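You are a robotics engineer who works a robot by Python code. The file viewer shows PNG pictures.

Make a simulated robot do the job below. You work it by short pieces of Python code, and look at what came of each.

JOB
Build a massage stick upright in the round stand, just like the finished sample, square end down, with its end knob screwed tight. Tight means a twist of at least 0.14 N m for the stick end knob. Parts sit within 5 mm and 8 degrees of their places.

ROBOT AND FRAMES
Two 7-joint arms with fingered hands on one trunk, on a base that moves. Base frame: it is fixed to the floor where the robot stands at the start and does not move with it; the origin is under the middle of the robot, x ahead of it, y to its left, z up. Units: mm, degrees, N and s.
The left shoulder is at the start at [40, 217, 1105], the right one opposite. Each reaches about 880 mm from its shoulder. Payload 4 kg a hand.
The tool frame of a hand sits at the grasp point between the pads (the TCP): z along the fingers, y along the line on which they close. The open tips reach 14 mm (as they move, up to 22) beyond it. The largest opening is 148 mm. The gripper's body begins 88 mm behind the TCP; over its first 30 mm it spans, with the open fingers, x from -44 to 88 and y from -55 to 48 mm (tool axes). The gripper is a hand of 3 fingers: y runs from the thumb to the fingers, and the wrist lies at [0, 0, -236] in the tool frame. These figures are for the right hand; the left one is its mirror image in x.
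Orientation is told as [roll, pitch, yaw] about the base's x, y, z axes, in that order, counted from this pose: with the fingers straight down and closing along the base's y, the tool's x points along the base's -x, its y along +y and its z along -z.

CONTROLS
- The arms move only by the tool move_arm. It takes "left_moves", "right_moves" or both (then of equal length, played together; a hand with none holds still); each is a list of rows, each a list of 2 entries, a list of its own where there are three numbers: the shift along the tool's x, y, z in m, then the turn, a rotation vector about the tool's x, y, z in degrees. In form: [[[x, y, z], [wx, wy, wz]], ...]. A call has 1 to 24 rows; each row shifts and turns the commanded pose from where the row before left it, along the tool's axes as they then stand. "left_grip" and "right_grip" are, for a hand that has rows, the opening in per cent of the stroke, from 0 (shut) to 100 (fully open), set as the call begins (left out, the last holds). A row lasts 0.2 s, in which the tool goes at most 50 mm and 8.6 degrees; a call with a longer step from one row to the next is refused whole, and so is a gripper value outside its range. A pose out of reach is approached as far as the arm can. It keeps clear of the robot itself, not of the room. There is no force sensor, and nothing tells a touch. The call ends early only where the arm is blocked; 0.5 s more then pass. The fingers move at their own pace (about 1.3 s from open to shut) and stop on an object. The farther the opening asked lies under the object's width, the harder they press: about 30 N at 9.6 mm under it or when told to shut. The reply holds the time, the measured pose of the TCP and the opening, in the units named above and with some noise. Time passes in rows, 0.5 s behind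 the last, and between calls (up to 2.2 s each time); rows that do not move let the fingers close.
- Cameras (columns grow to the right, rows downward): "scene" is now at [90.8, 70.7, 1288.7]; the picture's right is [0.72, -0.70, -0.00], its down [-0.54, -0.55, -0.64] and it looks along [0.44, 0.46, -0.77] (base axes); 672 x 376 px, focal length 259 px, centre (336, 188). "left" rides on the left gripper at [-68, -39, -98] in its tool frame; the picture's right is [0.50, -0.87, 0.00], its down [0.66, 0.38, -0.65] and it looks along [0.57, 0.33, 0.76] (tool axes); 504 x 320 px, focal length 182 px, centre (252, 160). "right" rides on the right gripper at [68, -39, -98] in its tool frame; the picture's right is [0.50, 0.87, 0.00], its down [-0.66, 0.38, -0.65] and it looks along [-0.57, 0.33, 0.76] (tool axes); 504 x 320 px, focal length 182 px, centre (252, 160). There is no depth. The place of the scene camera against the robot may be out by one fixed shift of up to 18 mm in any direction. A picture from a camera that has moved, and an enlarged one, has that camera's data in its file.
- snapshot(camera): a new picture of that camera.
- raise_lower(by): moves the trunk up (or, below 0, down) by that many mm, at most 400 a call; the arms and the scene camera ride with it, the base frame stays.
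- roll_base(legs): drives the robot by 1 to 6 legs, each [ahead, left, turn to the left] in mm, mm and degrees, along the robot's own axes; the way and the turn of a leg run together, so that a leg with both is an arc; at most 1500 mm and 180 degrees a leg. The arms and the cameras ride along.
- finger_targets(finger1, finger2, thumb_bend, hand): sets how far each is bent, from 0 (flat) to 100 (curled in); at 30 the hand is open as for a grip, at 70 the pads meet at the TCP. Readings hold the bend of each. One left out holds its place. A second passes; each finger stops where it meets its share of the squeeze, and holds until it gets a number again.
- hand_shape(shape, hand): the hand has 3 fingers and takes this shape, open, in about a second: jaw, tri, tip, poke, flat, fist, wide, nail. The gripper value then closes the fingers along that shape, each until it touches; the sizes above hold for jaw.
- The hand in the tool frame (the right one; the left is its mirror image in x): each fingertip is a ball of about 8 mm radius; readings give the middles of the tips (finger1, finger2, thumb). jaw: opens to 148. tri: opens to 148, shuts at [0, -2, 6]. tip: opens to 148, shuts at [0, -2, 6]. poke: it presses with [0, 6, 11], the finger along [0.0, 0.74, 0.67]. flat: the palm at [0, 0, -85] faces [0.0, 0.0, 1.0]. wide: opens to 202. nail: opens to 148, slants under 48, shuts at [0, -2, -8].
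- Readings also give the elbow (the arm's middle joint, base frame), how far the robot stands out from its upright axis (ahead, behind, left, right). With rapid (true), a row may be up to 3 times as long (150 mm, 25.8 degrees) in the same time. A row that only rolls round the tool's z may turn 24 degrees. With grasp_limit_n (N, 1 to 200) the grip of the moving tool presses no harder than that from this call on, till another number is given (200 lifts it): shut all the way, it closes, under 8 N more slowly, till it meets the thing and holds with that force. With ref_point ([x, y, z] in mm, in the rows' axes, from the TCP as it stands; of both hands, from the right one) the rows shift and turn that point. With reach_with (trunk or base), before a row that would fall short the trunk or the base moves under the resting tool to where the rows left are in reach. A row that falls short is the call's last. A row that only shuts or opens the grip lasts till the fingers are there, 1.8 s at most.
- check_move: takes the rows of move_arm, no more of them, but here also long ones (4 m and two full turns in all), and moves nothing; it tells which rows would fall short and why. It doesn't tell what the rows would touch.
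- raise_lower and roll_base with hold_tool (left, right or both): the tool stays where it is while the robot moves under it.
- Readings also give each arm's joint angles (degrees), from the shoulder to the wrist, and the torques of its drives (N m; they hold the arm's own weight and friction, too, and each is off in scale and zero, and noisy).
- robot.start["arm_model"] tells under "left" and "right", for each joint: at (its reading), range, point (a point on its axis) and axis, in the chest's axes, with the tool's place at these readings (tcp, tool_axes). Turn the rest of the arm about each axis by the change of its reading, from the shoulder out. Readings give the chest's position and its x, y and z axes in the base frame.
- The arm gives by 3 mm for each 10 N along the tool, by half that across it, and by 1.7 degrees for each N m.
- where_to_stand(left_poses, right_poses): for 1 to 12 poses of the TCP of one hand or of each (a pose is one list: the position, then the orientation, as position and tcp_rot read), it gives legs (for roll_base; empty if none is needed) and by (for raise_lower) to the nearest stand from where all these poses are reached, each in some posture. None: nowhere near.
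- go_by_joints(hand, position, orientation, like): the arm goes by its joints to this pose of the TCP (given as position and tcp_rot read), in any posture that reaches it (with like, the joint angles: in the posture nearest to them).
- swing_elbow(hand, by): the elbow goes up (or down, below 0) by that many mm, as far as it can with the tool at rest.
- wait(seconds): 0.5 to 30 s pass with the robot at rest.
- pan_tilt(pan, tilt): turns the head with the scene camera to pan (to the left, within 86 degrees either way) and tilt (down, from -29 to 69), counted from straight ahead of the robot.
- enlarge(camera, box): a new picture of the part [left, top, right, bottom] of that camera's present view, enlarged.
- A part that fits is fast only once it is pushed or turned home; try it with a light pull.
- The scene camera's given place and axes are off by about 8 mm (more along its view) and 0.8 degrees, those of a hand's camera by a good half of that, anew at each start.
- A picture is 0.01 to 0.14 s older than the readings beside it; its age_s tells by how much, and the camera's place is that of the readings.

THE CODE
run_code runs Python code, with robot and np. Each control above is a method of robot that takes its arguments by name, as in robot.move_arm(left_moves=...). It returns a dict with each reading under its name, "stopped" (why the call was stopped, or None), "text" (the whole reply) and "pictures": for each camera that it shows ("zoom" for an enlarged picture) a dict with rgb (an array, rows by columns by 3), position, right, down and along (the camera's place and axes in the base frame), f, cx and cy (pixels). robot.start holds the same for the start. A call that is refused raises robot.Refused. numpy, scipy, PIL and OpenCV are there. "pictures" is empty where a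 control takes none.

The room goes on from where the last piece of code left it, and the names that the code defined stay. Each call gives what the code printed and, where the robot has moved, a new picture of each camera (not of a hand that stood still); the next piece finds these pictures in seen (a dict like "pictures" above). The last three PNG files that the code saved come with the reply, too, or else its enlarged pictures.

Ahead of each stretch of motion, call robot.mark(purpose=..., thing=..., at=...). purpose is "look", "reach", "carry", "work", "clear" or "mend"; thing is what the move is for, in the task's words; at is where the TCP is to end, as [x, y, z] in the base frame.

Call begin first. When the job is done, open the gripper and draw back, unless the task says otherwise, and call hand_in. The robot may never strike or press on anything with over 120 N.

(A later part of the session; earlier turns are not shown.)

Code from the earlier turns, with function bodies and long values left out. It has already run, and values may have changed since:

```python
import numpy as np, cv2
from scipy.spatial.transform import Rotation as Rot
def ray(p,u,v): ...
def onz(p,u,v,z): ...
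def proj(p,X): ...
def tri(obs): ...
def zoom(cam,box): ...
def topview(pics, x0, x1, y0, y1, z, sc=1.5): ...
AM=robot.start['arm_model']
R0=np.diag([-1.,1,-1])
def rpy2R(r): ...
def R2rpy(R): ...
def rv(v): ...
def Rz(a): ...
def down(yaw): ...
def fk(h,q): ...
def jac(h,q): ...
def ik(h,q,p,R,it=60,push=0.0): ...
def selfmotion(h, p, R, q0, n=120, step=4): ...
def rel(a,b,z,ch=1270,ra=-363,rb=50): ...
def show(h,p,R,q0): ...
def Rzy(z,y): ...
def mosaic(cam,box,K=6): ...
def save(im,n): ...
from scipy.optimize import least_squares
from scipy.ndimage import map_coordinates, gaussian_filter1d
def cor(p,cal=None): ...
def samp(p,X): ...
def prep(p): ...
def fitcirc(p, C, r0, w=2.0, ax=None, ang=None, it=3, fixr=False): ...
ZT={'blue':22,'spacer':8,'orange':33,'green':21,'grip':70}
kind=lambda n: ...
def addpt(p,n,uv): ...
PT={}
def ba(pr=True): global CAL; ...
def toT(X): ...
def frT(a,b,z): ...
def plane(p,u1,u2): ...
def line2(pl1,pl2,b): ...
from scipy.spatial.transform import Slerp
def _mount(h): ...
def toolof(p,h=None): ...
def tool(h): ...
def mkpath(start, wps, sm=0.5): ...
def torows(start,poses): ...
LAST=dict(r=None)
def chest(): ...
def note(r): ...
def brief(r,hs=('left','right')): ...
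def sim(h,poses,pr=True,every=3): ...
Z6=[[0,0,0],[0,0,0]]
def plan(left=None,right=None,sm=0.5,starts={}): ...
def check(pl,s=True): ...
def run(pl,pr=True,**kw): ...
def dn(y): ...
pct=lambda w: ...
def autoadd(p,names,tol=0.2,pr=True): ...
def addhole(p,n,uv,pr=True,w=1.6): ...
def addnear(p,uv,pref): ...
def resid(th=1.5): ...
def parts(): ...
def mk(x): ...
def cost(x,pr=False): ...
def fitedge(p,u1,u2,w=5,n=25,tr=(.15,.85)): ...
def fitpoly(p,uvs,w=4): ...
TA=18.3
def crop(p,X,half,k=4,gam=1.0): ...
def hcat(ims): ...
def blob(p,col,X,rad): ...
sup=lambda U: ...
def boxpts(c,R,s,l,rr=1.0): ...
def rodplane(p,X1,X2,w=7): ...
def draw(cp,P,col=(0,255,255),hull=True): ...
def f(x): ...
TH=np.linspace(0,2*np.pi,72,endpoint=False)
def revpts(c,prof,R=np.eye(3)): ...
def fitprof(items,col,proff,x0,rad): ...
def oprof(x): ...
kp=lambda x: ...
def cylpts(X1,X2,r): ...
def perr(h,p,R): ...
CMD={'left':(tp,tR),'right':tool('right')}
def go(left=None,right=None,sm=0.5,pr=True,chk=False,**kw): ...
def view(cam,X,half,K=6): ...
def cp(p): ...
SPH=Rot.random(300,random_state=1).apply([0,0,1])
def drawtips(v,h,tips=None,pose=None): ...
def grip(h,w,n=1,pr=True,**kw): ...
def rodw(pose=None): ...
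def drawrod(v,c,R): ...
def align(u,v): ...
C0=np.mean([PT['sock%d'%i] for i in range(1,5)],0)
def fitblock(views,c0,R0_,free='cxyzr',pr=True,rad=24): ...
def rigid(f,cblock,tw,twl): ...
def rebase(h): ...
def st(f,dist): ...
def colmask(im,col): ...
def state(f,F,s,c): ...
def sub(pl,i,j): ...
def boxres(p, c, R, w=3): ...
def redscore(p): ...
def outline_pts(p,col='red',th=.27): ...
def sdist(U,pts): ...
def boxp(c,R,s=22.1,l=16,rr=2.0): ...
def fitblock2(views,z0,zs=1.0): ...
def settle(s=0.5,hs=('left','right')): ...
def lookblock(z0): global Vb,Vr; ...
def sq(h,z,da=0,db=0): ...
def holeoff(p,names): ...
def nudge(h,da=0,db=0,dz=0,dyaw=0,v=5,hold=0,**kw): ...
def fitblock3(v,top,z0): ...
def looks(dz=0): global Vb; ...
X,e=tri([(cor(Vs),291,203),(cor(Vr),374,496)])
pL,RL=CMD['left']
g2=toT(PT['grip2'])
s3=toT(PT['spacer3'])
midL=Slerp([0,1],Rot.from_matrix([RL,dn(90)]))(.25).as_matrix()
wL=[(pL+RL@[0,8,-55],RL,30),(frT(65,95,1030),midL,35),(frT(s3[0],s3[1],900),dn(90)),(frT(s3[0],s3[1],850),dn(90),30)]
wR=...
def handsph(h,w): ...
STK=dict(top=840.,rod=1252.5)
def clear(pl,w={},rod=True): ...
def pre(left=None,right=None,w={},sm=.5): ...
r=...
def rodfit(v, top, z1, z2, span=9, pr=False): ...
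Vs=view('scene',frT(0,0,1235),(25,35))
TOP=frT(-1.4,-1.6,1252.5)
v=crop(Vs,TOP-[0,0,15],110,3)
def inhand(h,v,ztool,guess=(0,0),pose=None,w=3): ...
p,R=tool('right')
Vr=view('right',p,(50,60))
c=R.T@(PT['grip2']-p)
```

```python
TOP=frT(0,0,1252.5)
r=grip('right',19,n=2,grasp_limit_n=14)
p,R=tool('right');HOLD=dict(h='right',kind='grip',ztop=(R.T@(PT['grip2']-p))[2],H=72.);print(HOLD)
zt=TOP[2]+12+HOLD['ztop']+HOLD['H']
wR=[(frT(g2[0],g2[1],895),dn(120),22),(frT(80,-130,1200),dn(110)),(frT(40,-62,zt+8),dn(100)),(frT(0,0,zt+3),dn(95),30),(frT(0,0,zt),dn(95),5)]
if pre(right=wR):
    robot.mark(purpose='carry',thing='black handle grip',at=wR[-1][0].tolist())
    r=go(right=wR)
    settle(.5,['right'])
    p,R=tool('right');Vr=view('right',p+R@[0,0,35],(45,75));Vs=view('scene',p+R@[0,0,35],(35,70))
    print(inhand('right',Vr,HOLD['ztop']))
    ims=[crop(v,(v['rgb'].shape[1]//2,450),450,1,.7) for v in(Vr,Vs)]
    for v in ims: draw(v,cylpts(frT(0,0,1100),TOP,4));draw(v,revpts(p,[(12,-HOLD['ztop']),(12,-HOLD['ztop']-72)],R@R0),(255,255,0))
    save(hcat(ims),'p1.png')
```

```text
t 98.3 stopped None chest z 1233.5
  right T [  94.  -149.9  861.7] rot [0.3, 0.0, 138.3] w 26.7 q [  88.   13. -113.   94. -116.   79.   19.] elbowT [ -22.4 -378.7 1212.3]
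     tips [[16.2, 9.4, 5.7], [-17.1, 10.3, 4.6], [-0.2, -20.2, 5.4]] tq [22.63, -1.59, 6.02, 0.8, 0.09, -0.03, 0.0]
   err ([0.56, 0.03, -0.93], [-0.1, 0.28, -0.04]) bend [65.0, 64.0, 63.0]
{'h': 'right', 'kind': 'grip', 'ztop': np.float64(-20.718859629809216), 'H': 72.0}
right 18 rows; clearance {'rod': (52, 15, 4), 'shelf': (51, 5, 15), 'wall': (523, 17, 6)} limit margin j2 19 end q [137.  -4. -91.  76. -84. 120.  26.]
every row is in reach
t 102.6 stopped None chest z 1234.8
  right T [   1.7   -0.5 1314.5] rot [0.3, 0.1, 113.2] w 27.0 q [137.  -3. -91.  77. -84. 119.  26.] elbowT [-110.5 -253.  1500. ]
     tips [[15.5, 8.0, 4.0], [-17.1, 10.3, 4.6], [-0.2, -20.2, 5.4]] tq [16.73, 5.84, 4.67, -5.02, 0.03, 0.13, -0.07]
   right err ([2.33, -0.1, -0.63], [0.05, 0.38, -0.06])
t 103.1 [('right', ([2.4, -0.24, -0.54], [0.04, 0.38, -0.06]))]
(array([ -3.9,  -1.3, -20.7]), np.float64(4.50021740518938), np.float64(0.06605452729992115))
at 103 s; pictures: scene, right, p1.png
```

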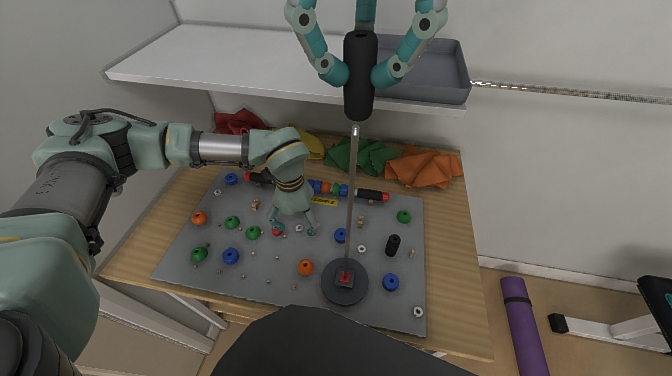

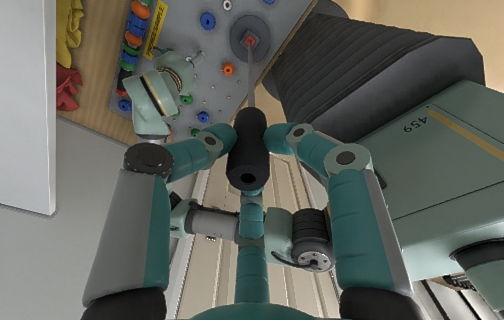

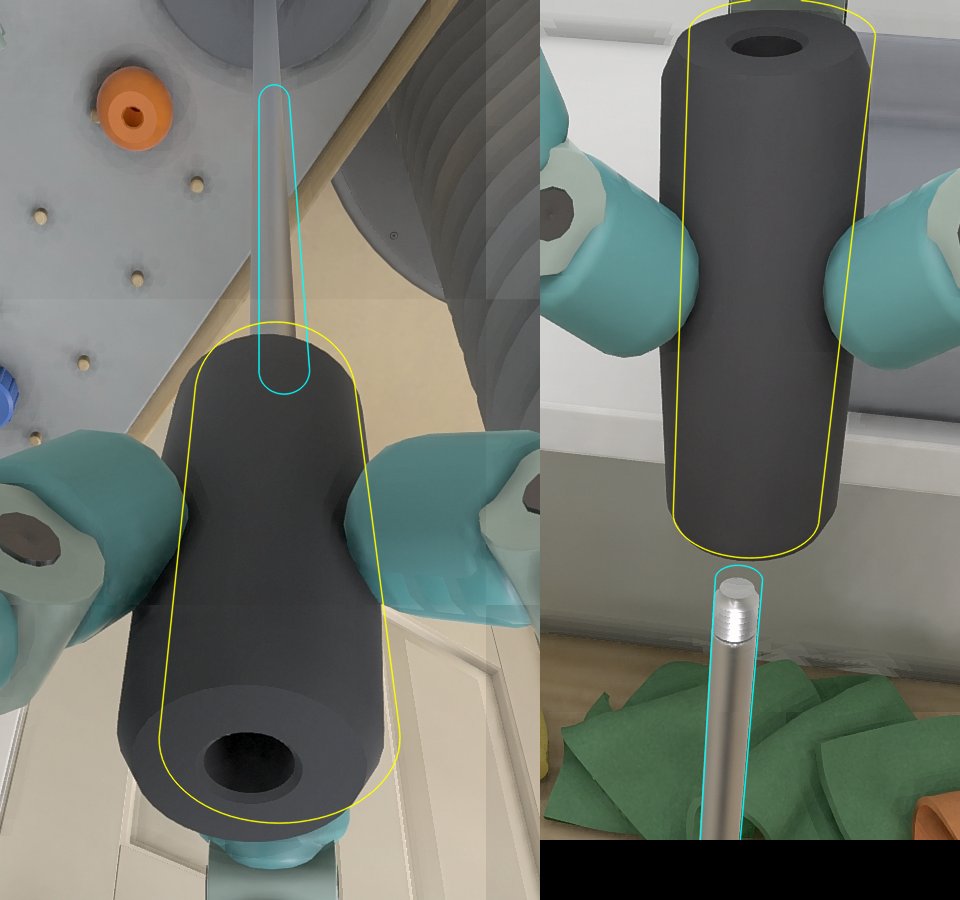

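```python
TOP=frT(0,0,1251.);STK['rod']=1251.
# profiles: (radius, height above the part's lower face)
PROF={'grip':[(11.8,0),(13.9,7),(14.2,36),(13.9,65),(11.8,72)],
 'blue':[(17,0),(18.6,1.6),(18.6,20.4),(17,22)],
 'green':[(18.3,0),(19.4,1),(19.4,4.5),(15.5,11.5),(9.5,20)],
 'orange':[(float(np.sqrt(18.3**2-(z-14)**2)),z) for z in np.linspace(0,28,13)],
 'spacer':[(8.7,0),(9,.4),(9,7.6),(8.7,8)],
 'knob':[(13.5,0),(13.5,13),(9,17.5)]}
PROF['neerg']=[(r_,20-z) for r_,z in PROF['green']][::-1]
def pmodel(k,c,d,dr=0):
    R=align(np.array([0,0,1.]),d+[1e-7,0,0]);return revpts(c,[(r_+dr,z) for r_,z in PROF[k]],R),R
def sampuv(v,U): return np.stack([map_coordinates(v['f32'][c],[U[...,1]-.5,U[...,0]-.5],order=1,mode='nearest') for c in range(3)],-1)
def isteal(c): return (c[...,1]>c[...,0]*1.3+4)&(c[...,2]>c[...,0]*1.3+4)&(c[...,2]<c[...,1]*1.35)&(c[...,2]>c[...,1]*.8)
def partscore(k,c):
    r,g,b=c[...,0]+4,c[...,1]+4,c[...,2]+4
    if k=='grip': return (c.max(-1)<62)&(c.max(-1)-c.min(-1)<14)
    if k=='blue': return (b-np.maximum(r,g))/b>.2
    if k in('green','neerg'): return ((g-b)/g>.14)&((g-r)/g>.2)
    if k=='orange': return (r-b)/r>.35
    if k=='knob': return (r-np.maximum(g,b))/r>.25
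    return (c.max(-1)-c.min(-1)<30)&(c.max(-1)>60)
def edges(v,k,U,w):
    Hh=cv2.convexHull(U.astype(np.float32))[:,0].astype(float);Hh=np.vstack([Hh,Hh[:1]]);seg=np.diff(Hh,axis=0);Ls=np.r_[0,np.cumsum(np.linalg.norm(seg,axis=1))]
    s=np.linspace(0,Ls[-1],160,endpoint=False);i=np.clip(np.searchsorted(Ls,s,'right')-1,0,len(seg)-1)
    t=seg[i]/np.linalg.norm(seg[i],axis=1)[:,None];P=Hh[i]+t*(s-Ls[i])[:,None];N=np.c_[t[:,1],-t[:,0]]
    if ((P-P.mean(0))*N).sum()<0:N=-N
    o=np.arange(-w-4,w+4.01,.33);c=sampuv(v,P[:,None]+o[None,:,None]*N[:,None])
    g=np.linalg.norm(gaussian_filter1d(np.log(c+15),2,axis=1,order=1),axis=-1);ps=partscore(k,c);tl=isteal(c)
    ok=np.roll(ps,9,1)&~np.roll(tl,-9,1)&~np.roll(tl,9,1)
    if k!='spacer': ok&=~np.roll(ps,-9,1)
    ok[:,:12]=False;ok[:,-12:]=False;g=g*ok;j=g.argmax(1);m=g.max(1)>.012
    H_,W_=v['rgb'].shape[:2];E=P+o[j][:,None]*N;m&=(E[:,0]>3)&(E[:,0]<W_-3)&(E[:,1]>3)&(E[:,1]<H_-3)
    return E[m],N[m]
def fitpart(v,k,c0,d0,hole=True,ts=6.,ws=(4,2,1,.7)):
    q=cor(v);sc=q['f']/((c0-q['position'])@q['along']);x=np.zeros(6);Hk=PROF[k][-1][1]
    e1=np.cross([0,1.,.1],d0);e1/=np.linalg.norm(e1);e2=np.cross(d0,e1)
    def ps(x):
        d=d0+np.radians(x[3])*e1+np.radians(x[4])*e2;d=d/np.linalg.norm(d);return c0+d0*Hk/2+x[:3]-d*Hk/2,d
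    hu=None
    for it,w in enumerate(ws):
        c,d=ps(x);P,R=pmodel(k,c,d,x[5]);E,N=edges(v,k,proj(q,P),w*sc)
        if hole and it>0:
            C,r_,e=fitcirc(q,c+d*Hk,4.5,w=min(w+.5,2),ax=(R[:,0],R[:,1]));hu=proj(q,C) if e<.15 and abs(r_-4.55)<.35 else None
        def f(x):
            c,d=ps(x);U=proj(q,pmodel(k,c,d,x[5])[0]);res=[((E*N).sum(1)-(N@U.T).max(1))/sc/.25,x[:3]/3,x[3:5]/ts,[x[5]/.3]]
            if hu is not None: res.append(np.tile((proj(q,c+d*Hk)-hu)/sc/.15,8))
            return np.concatenate(res)
        s=least_squares(f,x,loss='cauchy',f_scale=1.5 if it else 6);x=s.x
    c,d=ps(x);return dict(c=c,d=d,n=len(E),res=float(np.median(np.abs(s.fun[:len(E)]))*.25),hole=hu is not None,E=E,dr=x[5])
def rodline(v,z1,z2,guess=0,span=7):
    q=cor(v);side=np.cross([0,0,1.],TOP-q['position']);side/=np.linalg.norm(side)
    zs=np.linspace(z1,z2,60);offs=np.arange(-14,14.01,.1);X=frT(0,0,0)+np.c_[0*zs,0*zs,zs][:,None,:]+offs[None,:,None]*side
    uv=proj(q,X[:,140]);ins=(uv[:,1]>2)&(uv[:,1]<v['rgb'].shape[0]-2);zs=zs[ins];X=X[ins]
    val=samp(q,X);g=np.linalg.norm(gaussian_filter1d(np.log(val+15),1.5,axis=1,order=1),axis=-1);g=np.sqrt(np.minimum(g,np.percentile(g,95)))
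    best=(0,0,0);zm=zs.max()
    for sl in np.arange(-.012,.0121,.001):
        G=np.mean([np.roll(g[i],-int(round(sl*(z-zm)*10))) for i,z in enumerate(zs)],0);sc=gaussian_filter1d(G[:-80]*G[80:],1)*np.exp(-(sl/.03)**2)
        sc[np.abs(offs[40:-40]-guess)>span]=0;i=sc.argmax()
        if sc[i]>best[0]: best=(sc[i],offs[i+40]+sl*(TOP[2]-zm),sl,sc[i]/np.median(sc[sc>0]))
    return side,best[1],best[2],best[3]
def measure(pic=True,ts=6.):
    h,k=HOLD['h'],HOLD['kind'];p,R=tool(h);Hk=PROF[k][-1][1]
    c0=p+R@HOLD.get('c',[0,0,HOLD['ztop']+Hk]);d0=R@HOLD.get('d',[0,0,-1.])
    base=robot.snapshot(camera=h)['pictures'][h];base['cam']=h;ub=proj(cor(base),c0+d0*Hk)
    Vh=prep(mosaic(h,[ub[0]-41,40,ub[0]+41,ub[1]+30]));Vs=view('scene',c0+d0*Hk/2-[0,0,18],(45,45+Hk*.35))
    A=[];o=[];tl=[];ims=[];F={}
    for v in(Vh,Vs):
        f=fitpart(v,k,c0,d0,ts=ts,hole=(v is Vh or c0[2]+Hk<1320));q=cor(v);F[v['cam']]=f
        rr=max(r_ for r_,_ in PROF[k]);hz=np.linalg.norm((q['position']-c0)[:2]);zmax=min(TOP[2]-3,c0[2]-(q['position'][2]-c0[2])*rr/(hz-rr)-8)
        side,ro,sl,cf=rodline(v,zmax-(280 if v is Vh else 45),zmax)
        if v is Vs: sl=0
        A.append(side[:2]);o.append((f['c']-TOP)@side-ro);tl.append(f['d']@side-sl)
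        print('  %s: n %d res %.2f hole %d dr %.2f | rod %.2f slope %.3f conf %.1f | off %.2f tilt %.2f'%(v['cam'],f['n'],f['res'],f['hole'],f['dr'],ro,sl,cf,o[-1],np.degrees(tl[-1])))
        w=cp(v);w['rgb']=(255*(w['rgb']/255.)**.75).astype(np.uint8);draw(w,pmodel(k,f['c'],f['d'],f['dr'])[0],(255,255,0));draw(w,cylpts(TOP+side*(ro-sl*250)-[0,0,250],TOP+side*ro,4))
        for e in f['E']: cv2.circle(w['rgb'],tuple(int(x) for x in e),1,(255,0,255),-1)
        ims.append(w)
    off=np.r_[np.linalg.solve(A,o),0];til=np.r_[np.linalg.solve(A,tl),0];fs=F['scene']
    gap=F[h]['c'][2]-TOP[2]
    print('offset T',np.round(Rz(-TA)@off,2).tolist()[:2],'tilt T',np.round(np.degrees(Rz(-TA)@til),2).tolist()[:2],'gap %.1f / %.1f'%(gap,fs['c'][2]-TOP[2]),'in tool',R.T@(F[h]['c']-p))
    if pic: save(hcat(ims),'p1.png')
    d=til+[0,0,1];d/=np.linalg.norm(d)
    HOLD['c']=R.T@(F[h]['c']-p);HOLD['d']=R.T@d
    return dict(off=off,d=d,c=F[h]['c'],p=p,R=R,F=F)
M=measure()
```

```text
right: n 109 res 0.18 hole 1 dr -0.06 | rod -1.67 slope 0.001 conf 5.8 | off -0.81 tilt -1.96
  scene: n 120 res 0.12 hole 0 dr 0.41 | rod 0.20 slope 0.000 conf 6.1 | off -1.48 tilt 2.12
offset T [2.01, -1.29] tilt T [0.78, 2.21] gap 15.4 / 10.4 in tool [-0.6 -0.7 48.8]
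at 103 s; pictures: p1.png
```

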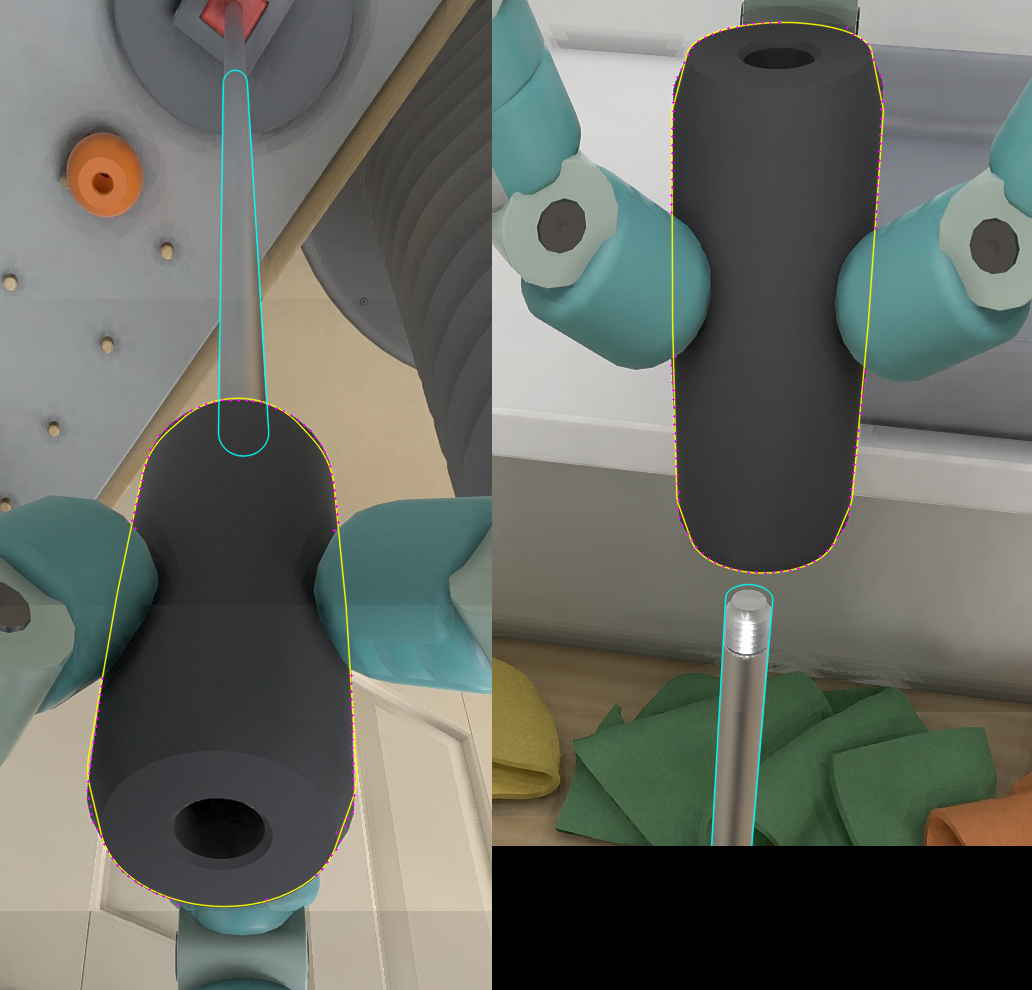

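```python
def corrected(M,dz,tilt=True):
    h=HOLD['h'];pc,Rc=CMD[h];Q=align(M['d']+[1e-8,0,0],np.array([0,0,1.])) if tilt else np.eye(3)
    return M['c']+Q@(M['p']-M['c'])-M['off']+(pc-M['p'])+[0,0,dz],Q@Rc
def gohold(h,wp,hold=0,sm=.4,**kw):
    pl=plan(**{h:wp},sm=sm,starts=CMD);pl[h]['rows']+=[Z6]*hold
    r=run(pl,pr=False,**kw);CMD[h]=pl[h]['poses'][-1];print('t',r['t'],r['stopped'],'w',r[h+'_grip_width'],'err',perr(h,*CMD[h]),'tq',r[h+'_joint torques']);return r
r=gohold('right',[(*corrected(M,-7),4,2)],hold=1)
M=measure()
```

```text
t 104.1 None w 27.1 err ([0.83, -0.07, -0.07], [-0.24, -0.03, -0.09]) tq [16.24, 5.17, 5.34, -4.4, 0.11, -0.07, 0.07]
  right: n 107 res 0.15 hole 0 dr 0.15 | rod -0.67 slope 0.001 conf 6.0 | off 0.17 tilt 0.06
  scene: n 118 res 0.11 hole 0 dr 0.43 | rod 0.20 slope 0.000 conf 5.3 | off -0.20 tilt 0.11
offset T [-0.07, -0.2] tilt T [-0.14, 0.1] gap 7.2 / 4.6 in tool [-1.3 -0.3 50.5]
at 104 s; pictures: scene, right, p1.png
```

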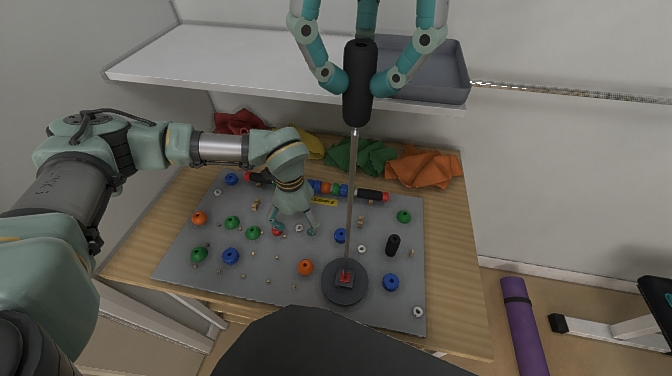

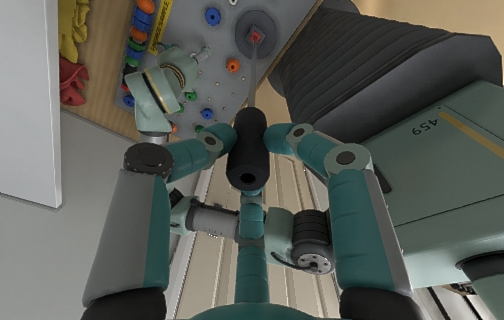

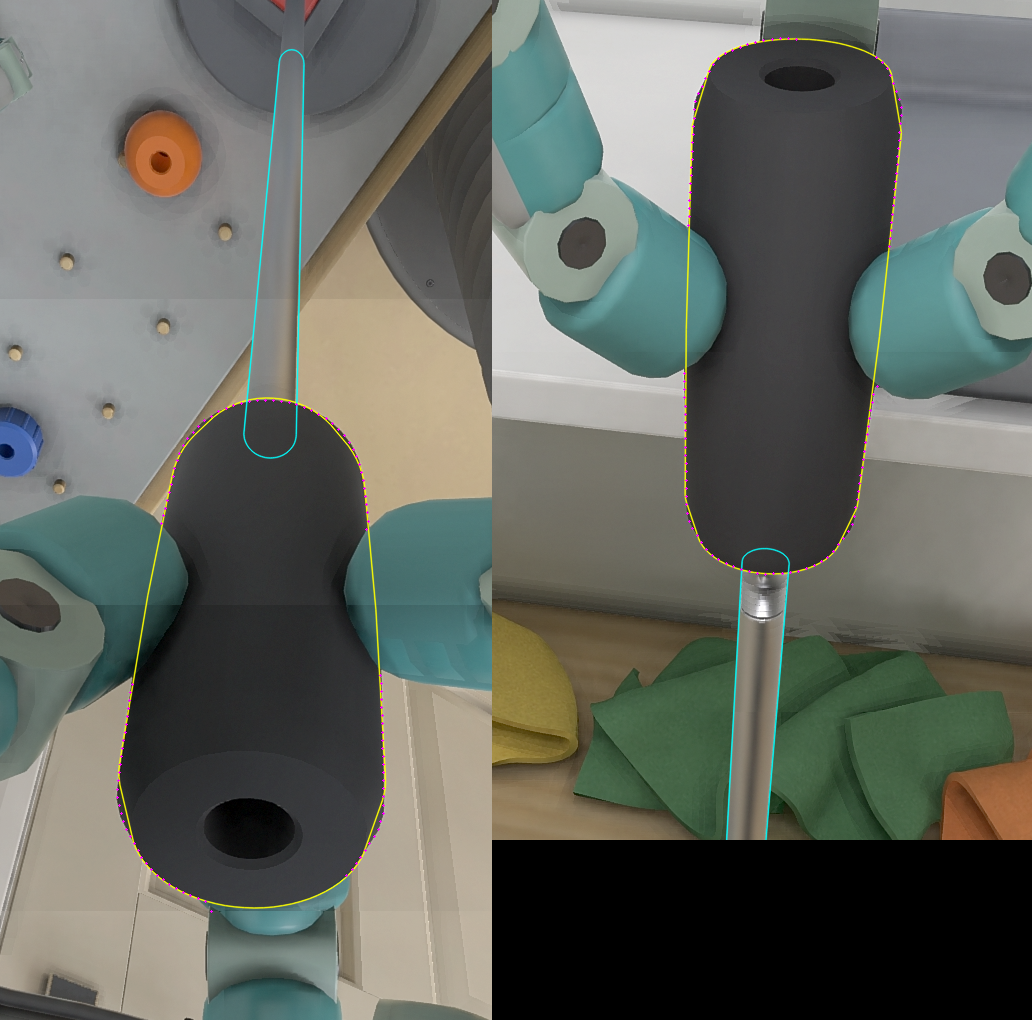

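```python
def zerr(h): return tool(h)[0][2]-CMD[h][0][2]
def thread(M,dz,v=3.5):
    h=HOLD['h'];e0=zerr(h);t0=LAST['r'][h+'_joint torques']
    r=gohold(h,[(*corrected(M,-dz),v,2)]);e1=zerr(h)
    print('load: dz err %.1f'%(e1-e0),'dtq',np.round(np.array(r[h+'_joint torques'])-t0,1)[:4]);return e1-e0
robot.mark(purpose='work',thing='black handle grip onto the rod',at=frT(0,0,1195).tolist())
e=thread(M,14)
p,R=tool('right');Vr=view('right',p,(40,50));print(inhand('right',Vr,HOLD['ztop'],(-3.9,-1.3)))
if e<2:
    p,R=CMD['right'];r=gohold('right',[(p+[0,0,-100],R,20)])
p,R=tool('right');Vr=view('right',p-R[:,2]*20,(45,75));Vs=view('scene',p,(45,55));save(hcat([Vr,Vs]),'p1.png')
```

```text
t 105.8 None w 27.1 err ([0.38, 0.88, 0.45], [0.23, 0.03, -0.12]) tq [16.54, 4.01, 5.52, -4.8, -0.01, -0.07, 0.07]
load: dz err 0.5 dtq [ 0.3 -1.2  0.2 -0.4]
(array([ -3.9,  -1.3, -20.7]), np.float64(4.504332671560552), np.float64(0.07094725731267763))
t 107.7 None w 28.0 err ([0.98, 1.15, -1.52], [0.12, 0.1, -0.17]) tq [17.63, 2.95, 5.63, -3.49, -0.07, -0.07, 0.08]
at 108 s; pictures: scene, right, p1.png
```

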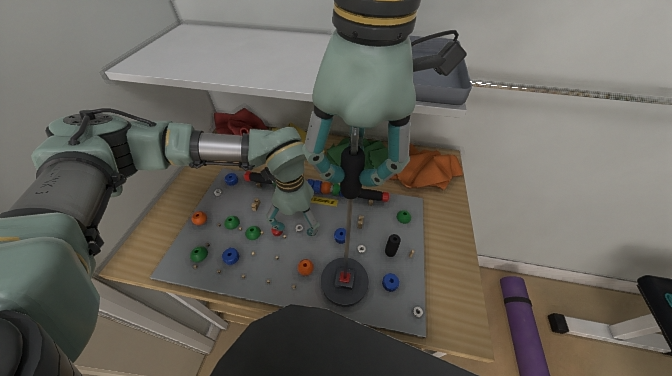

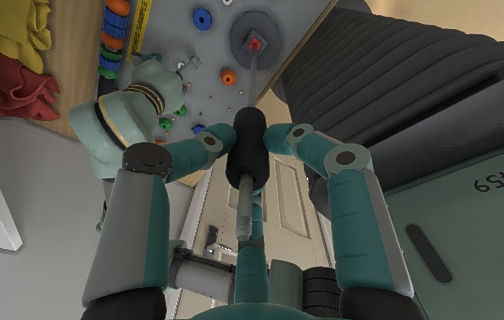

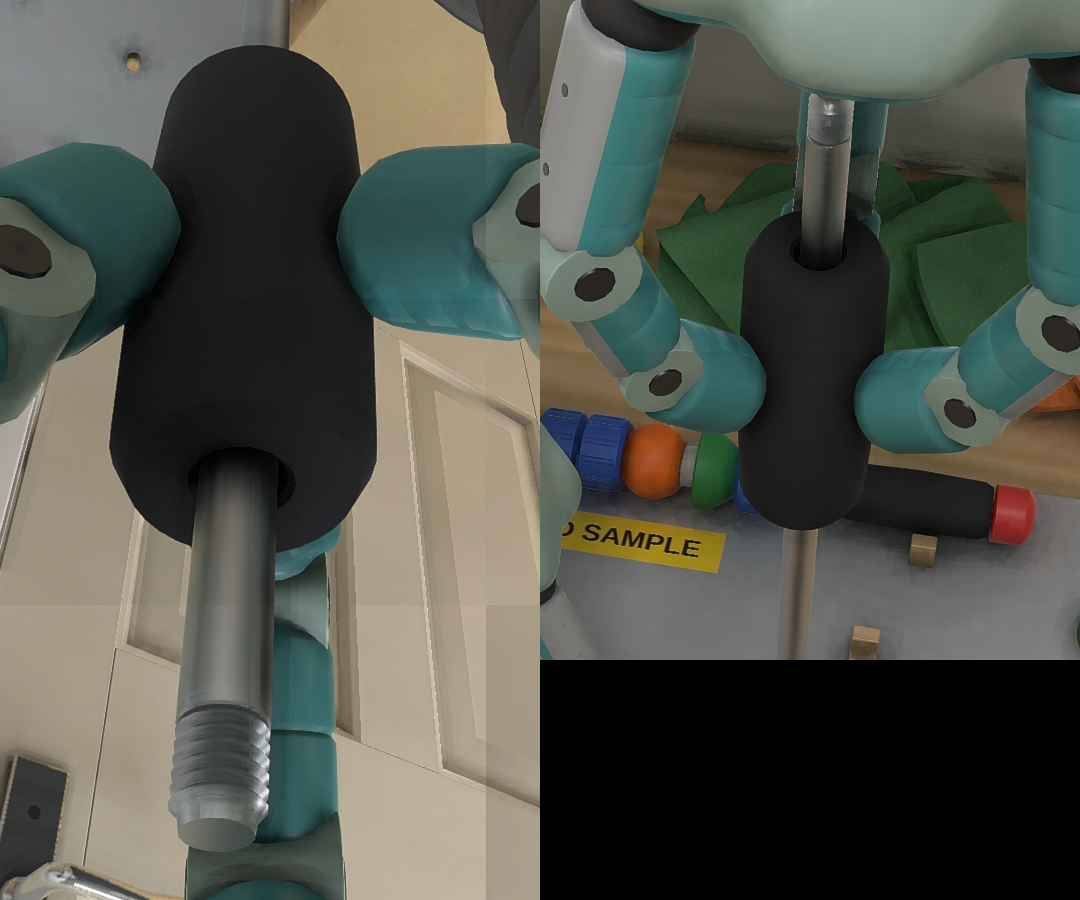

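```python
robot.mark(purpose='clear',thing='black handle grip',at=CMD['right'][0].tolist())
r=grip('right',58,n=3)
def stackpic(n='p1.png',zt=1000):
    p=robot.snapshot(camera='scene')['pictures']['scene'];p['cam']='scene';u=proj(cor(p),frT(0,0,zt));v=prep(mosaic('scene',[315,min(u[1]-12,240),385,300]));save(v,n);return v
Vs=stackpic()
p,R=tool('left');Vl=view('left',PT['spacer3'],(60,45));c=R.T@(PT['spacer3']-p);print(c,inhand('left',Vl,c[2],c[:2]));save(Vl,'p2.png')
```

```text
t 109.4 stopped None chest z 1234.8
  right T [  -2.8   -0.2 1193.2] rot [-0.7, -2.4, 113.2] w 58.1 q [123.   0. -90.  98. -89. 100.  50.] elbowT [ -58.4 -289.4 1437.4]
     tips [[32.4, 18.5, 6.2], [-32.1, 19.4, 6.3], [0.3, -37.5, 6.6]] tq [18.26, 3.2, 5.92, -3.8, 0.04, 0.02, 0.03]
   err ([1.04, 0.95, -1.42], [0.12, 0.1, -0.18]) bend [55.0, 55.0, 54.0]
[ 1.1 -0.3 34.8] (array([ 0.7,  0. , 34.8]), np.float64(4.646584433176934), np.float64(0.021594707643849638))
at 109 s; pictures: scene, right, p1.png, p2.png
```

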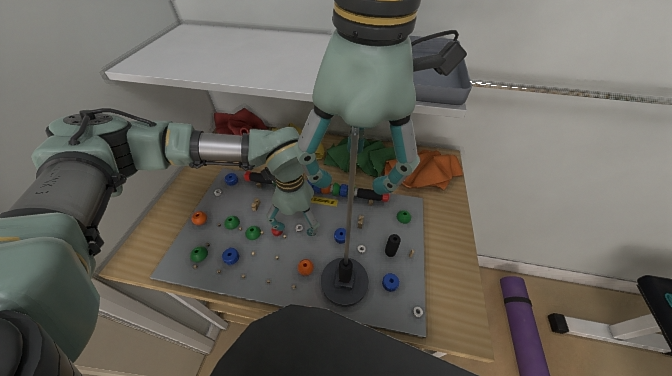

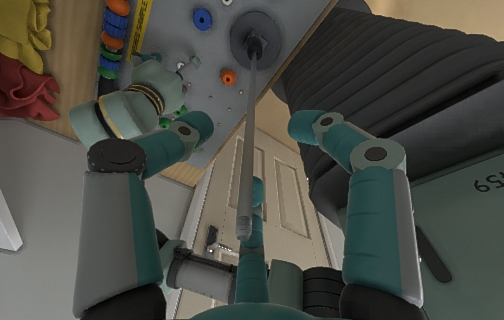

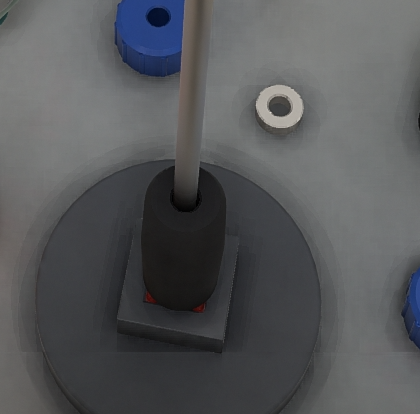

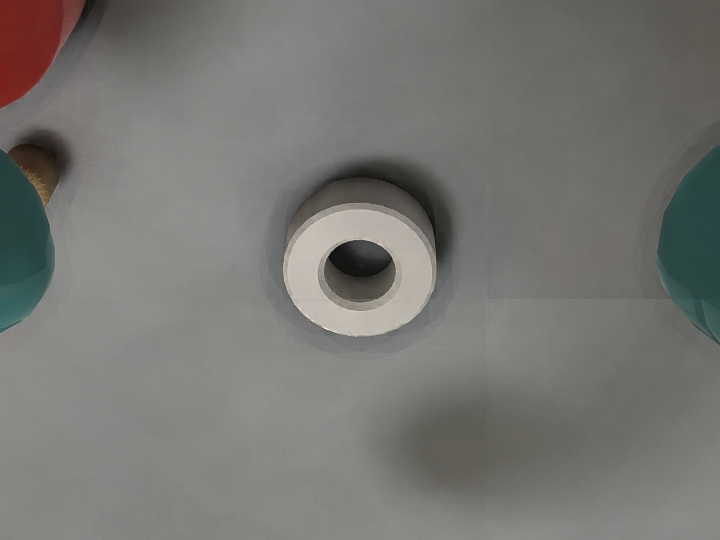

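```python
STK['top']=913.
def leave(h): 
    p,R=CMD[h];return [(np.r_[p[:2],1284],R,35)]
s3=toT(PT['spacer3']);g1=toT(PT['green1'])
wR=leave('right')+[(frT(50,-90,1278),dn(95)),(frT(140,-135,1080),dn(90)),(frT(150,-135,900),dn(90)),(frT(165,-132,858),dn(90),25)]
eL=Rz(-TA)@(tool('left')[0]-CMD['left'][0]);print(eL)
wL=[(CMD['left'][0]+[0,0,-.01],dn(90),1e-3),(frT(s3[0]-eL[0],s3[1]-eL[1],832-eL[2]),dn(90),8)]
if pre(wL,wR,dict(left=28,right=58)):
    robot.mark(purpose='reach',thing='white spacer',at=wL[-1][0].tolist())
    r=go(left=wL,right=wR,left_grip=pct(28))
    p,R=tool('left');Vl=view('left',p+R@[0,0,6],(65,50));v=cp(Vl);drawtips(v,'left')
    Vs=view('scene',p,(25,20));w=crop(Vs,(150,120),120,3);drawtips(w,'left');save(hcat([v,w]),'p1.png')
    ims=[]
    for h in('left','right'):
        p,R=tool(h);W_=p-236*R[:,2];v=view('scene',W_,(50,42));draw(v,W_+45*SPH);draw(v,W_+.5*SPH);ims.append(v)
    save(hcat(ims),'p2.png')
```

```text
[-0.2  1.   2.8]
left 16 rows; clearance {'rod': (90, 13, 2), 'shelf': (70, 0, 14), 'wall': (122, 10, 21)} limit margin j5 27 end q [  68.   51.  -92.  108. -137.   91.   44.]
right 19 rows; clearance {'rod': (14, 4, 4), 'shelf': (21, 18, 14), 'wall': (522, 0, 6)} limit margin j2 23 end q [  86.    4. -113.   71. -109.   79.   33.]
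every row is in reach
t 113.8 stopped None chest z 1234.3
  left T [115.8 140.6 829.9] rot [0.1, 0.0, 108.3] w 26.7 q [  68.   52.  -92.  110. -137.   92.   44.] elbowT [  -2.7  387.7 1141.7]
     tips [[-19.2, 11.4, -7.9], [19.1, 10.9, -8.6], [-0.1, -21.8, -7.7]] tq [13.57, 3.83, 6.28, 1.53, 0.01, 0.0, -0.02]
  right T [ 163.2 -134.   854. ] rot [0.0, 0.0, 108.2] w 58.4 q [  86.    5. -113.   73. -109.   79.   34.] elbowT [  -7.1 -332.2 1199.8]
     tips [[32.4, 18.5, 6.2], [-32.1, 19.4, 6.3], [0.3, -37.5, 6.6]] tq [23.96, -0.88, 5.91, 0.24, -0.02, 0.03, 0.06]
   left err ([-0.54, -0.4, 1.37], [0.01, 0.2, 0.07])
   right err ([-0.47, -1.31, -2.08], [0.04, 0.09, 0.0])
at 114 s; pictures: scene, right, left, p1.png, p2.png
```

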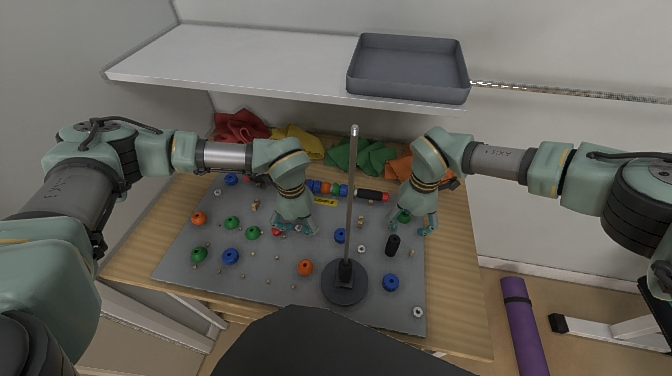

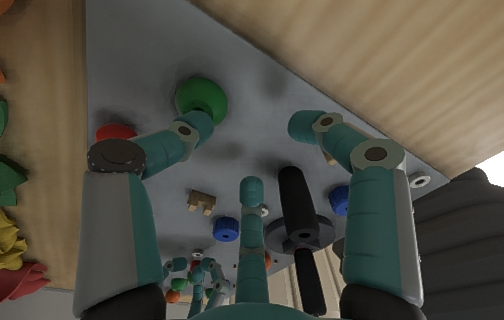

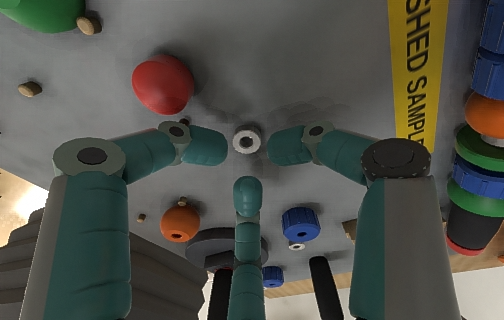

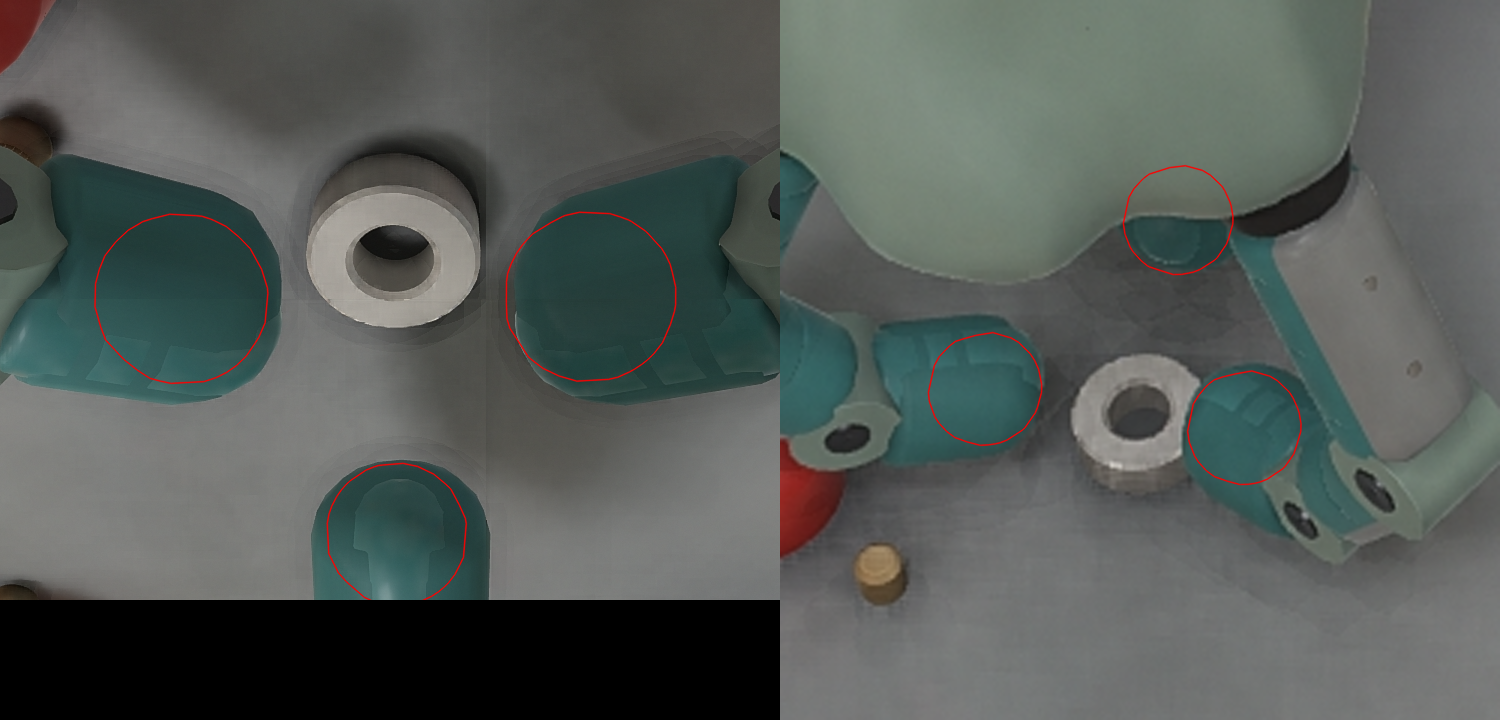

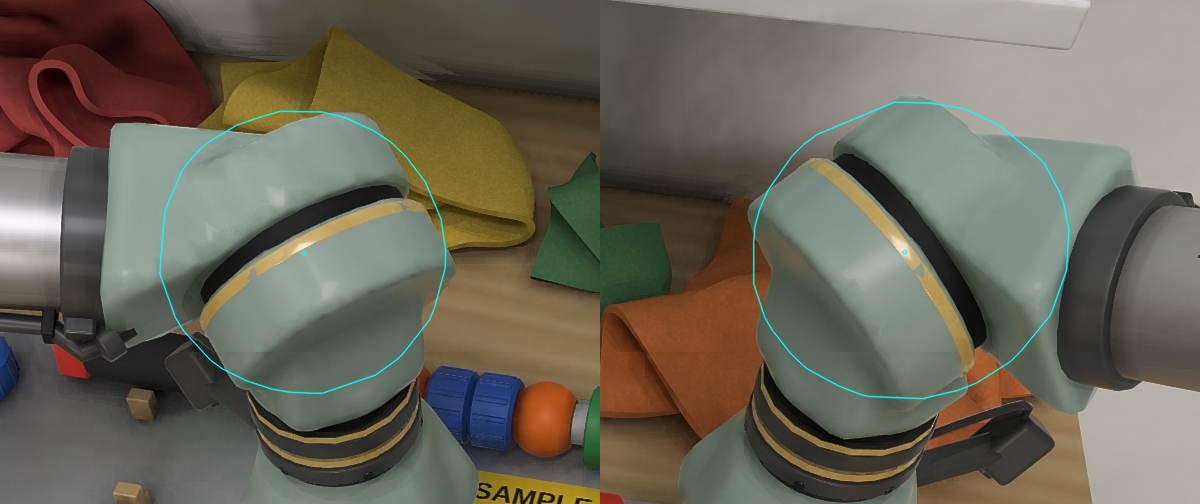

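```python
p,R=tool('left');c=R.T@(PT['spacer3']-p);cm,_,_=inhand('left',Vl,c[2],c[:2]);print(c,cm)
tgt=p+R@cm;eo=CMD['left'][0]-p
e0=zerr('left');tq0=LAST['r']['left_joint torques']
r=gohold('left',[(np.r_[tgt[:2],826]+eo,dn(140),8,14),(np.r_[tgt[:2],812.5]+eo,dn(140),4)])
print('dz err',zerr('left')-e0,'z',tool('left')[0][2],np.array(r['left_joint torques'])-tq0,r['left_fingertips'])
p,R=tool('left');Vl=view('left',p,(65,50));v=cp(Vl);drawtips(v,'left')
print(inhand('left',Vl,p[2]-818))
Vs=view('scene',p,(25,20));w=crop(Vs,(150,120),120,3);drawtips(w,'left');save(hcat([v,w]),'p1.png')
```

```text
[-1.4 -0.4 12.5] [-1.  -0.3 12.5]
t 116.3 None w 26.7 err ([-0.92, 0.57, 0.94], [-0.11, 0.17, -0.15]) tq [12.66, 4.92, 6.4, 1.63, 0.02, -0.06, -0.02]
dz err -0.433350672487677 z 812.0666493275123 [-0.9  1.1  0.1  0.1  0.  -0.1  0. ] [[-19.2, 11.4, -7.9], [19.1, 10.9, -8.6], [-0.1, -21.8, -7.7]]
(array([-0.2, -1.3, -5.9]), np.float64(4.602125514597135), np.float64(0.01739562152891036))
at 116 s; pictures: scene, left, p1.png
```

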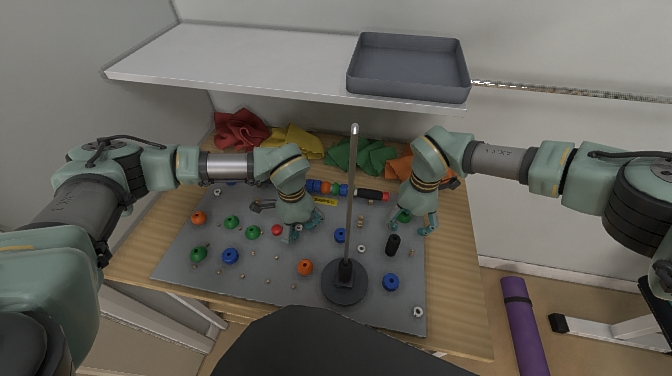

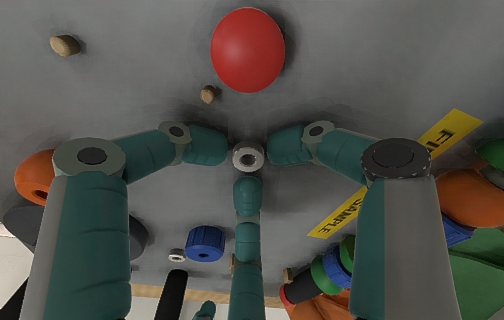

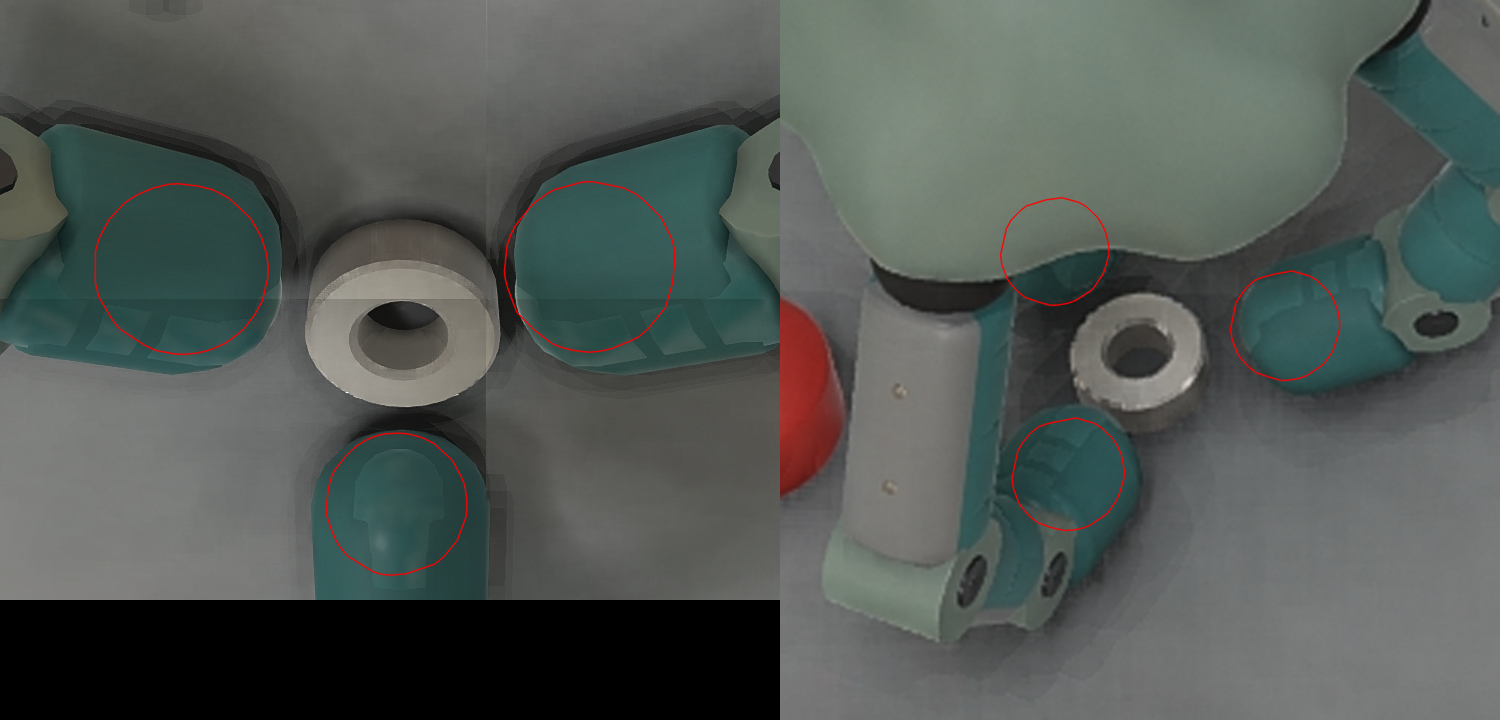

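```python
pc,Rc=CMD['left'];e0=zerr('left');tq0=LAST['r']['left_joint torques']
r=gohold('left',[(pc+Rc@[-.1,-.9,4],Rc,2)])
print('dz err',zerr('left')-e0,'z',tool('left')[0][2],np.array(r['left_joint torques'])-tq0,r['left_fingertips'])
```

```text
t 117.3 None w 26.8 err ([-2.29, 0.66, 0.19], [-0.14, 0.14, -0.21]) tq [11.7, 4.6, 5.83, 1.53, -0.04, -0.13, -0.05]
dz err -0.7526744297326786 z 807.3139748977796 [-1.  -0.3 -0.6 -0.1 -0.1 -0.1 -0. ] [[-19.2, 11.4, -7.9], [19.1, 10.9, -8.6], [-0.1, -21.8, -7.7]]
at 117 s; pictures: scene, left
```

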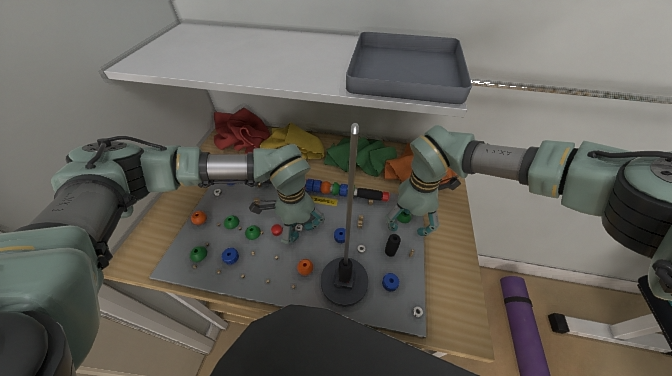

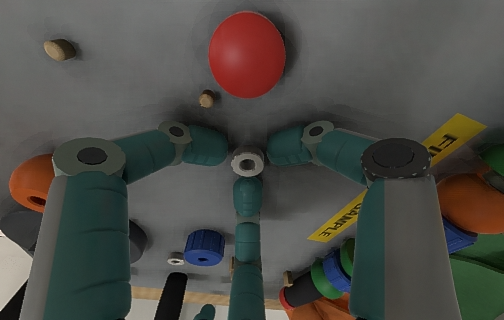

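```python
GONE={'grip2'}
def pnp(v,seeds=None,pr=True,extra=[]):
    q=cor(v);obs=list(extra)
    for n in PT:
        if kind(n) not in ZT or n in GONE: continue
        if (PT[n]-q['position'])@q['along']<20: continue
        u=proj(q,PT[n])
        if not(25<u[0]<v['rgb'].shape[1]-25 and 25<u[1]<v['rgb'].shape[0]-25): continue
        C,r_,e=fitcirc(q,PT[n],4.5,w=3.5,it=5)
        cc=samp(q,C+6.5*np.c_[np.cos(TH[::6]),np.sin(TH[::6]),0*TH[::6]])
        ok=e<.2 and abs(r_-4.5)<.45 and partscore(kind(n),cc).mean()>.9
        if pr: print('  ',n,np.round(Rz(-TA)@(C-PT[n]),1)[:2],round(r_,2),round(e,2),ok)
        if ok: obs.append((PT[n],proj(q,C)))
    p,R=toolof(v)
    def cam(x):
        Q=rv(x[3:]);w=dict(q);w['position']=p+Q@(q['position']-p)+x[:3]
        for k in('right','down','along'): w[k]=Q@q[k]
        return w
    s=least_squares(lambda x:np.r_[np.concatenate([(proj(cam(x),X)-u)/.8 for X,u in obs]),x[:3]/2,x[3:]/.25],np.zeros(6),loss='soft_l1')
    sd=np.sqrt(np.diag(np.linalg.inv(s.jac.T@s.jac)))
    if pr: print('  pnp n',len(obs),'shift T',np.round(Rz(-TA)@s.x[:3],2).tolist(),'rot',np.round(s.x[3:],2).tolist(),'sd',sd[:3].round(2).tolist(),'res',np.abs(s.fun[:-6]).max().round(1))
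    return p+s.x[:3],rv(s.x[3:])@R
Vl=prep(mosaic('left',[15,110,440,280]));pt,Rt=pnp(Vl);print(toT(pt))
save(Vl['rgb'][:,700:2300],'p1.png')
```

```text
blue2 [0.1 1.2] 2.16 0.14 False
   orange1 [-0.2  3.8] 4.17 0.12 False
   spacer2 [0.8 1.1] 5.63 0.14 False
   spacer3 [-0.8  2.8] 4.52 0.02 True
  pnp n 1 shift T [0.4, -1.48, 1.55] rot [0.0, 0.0, -0.0] sd [1.06, 1.46, 1.95] res 0.0
[114.8 142.6 808.9]
at 117 s; pictures: p1.png
```

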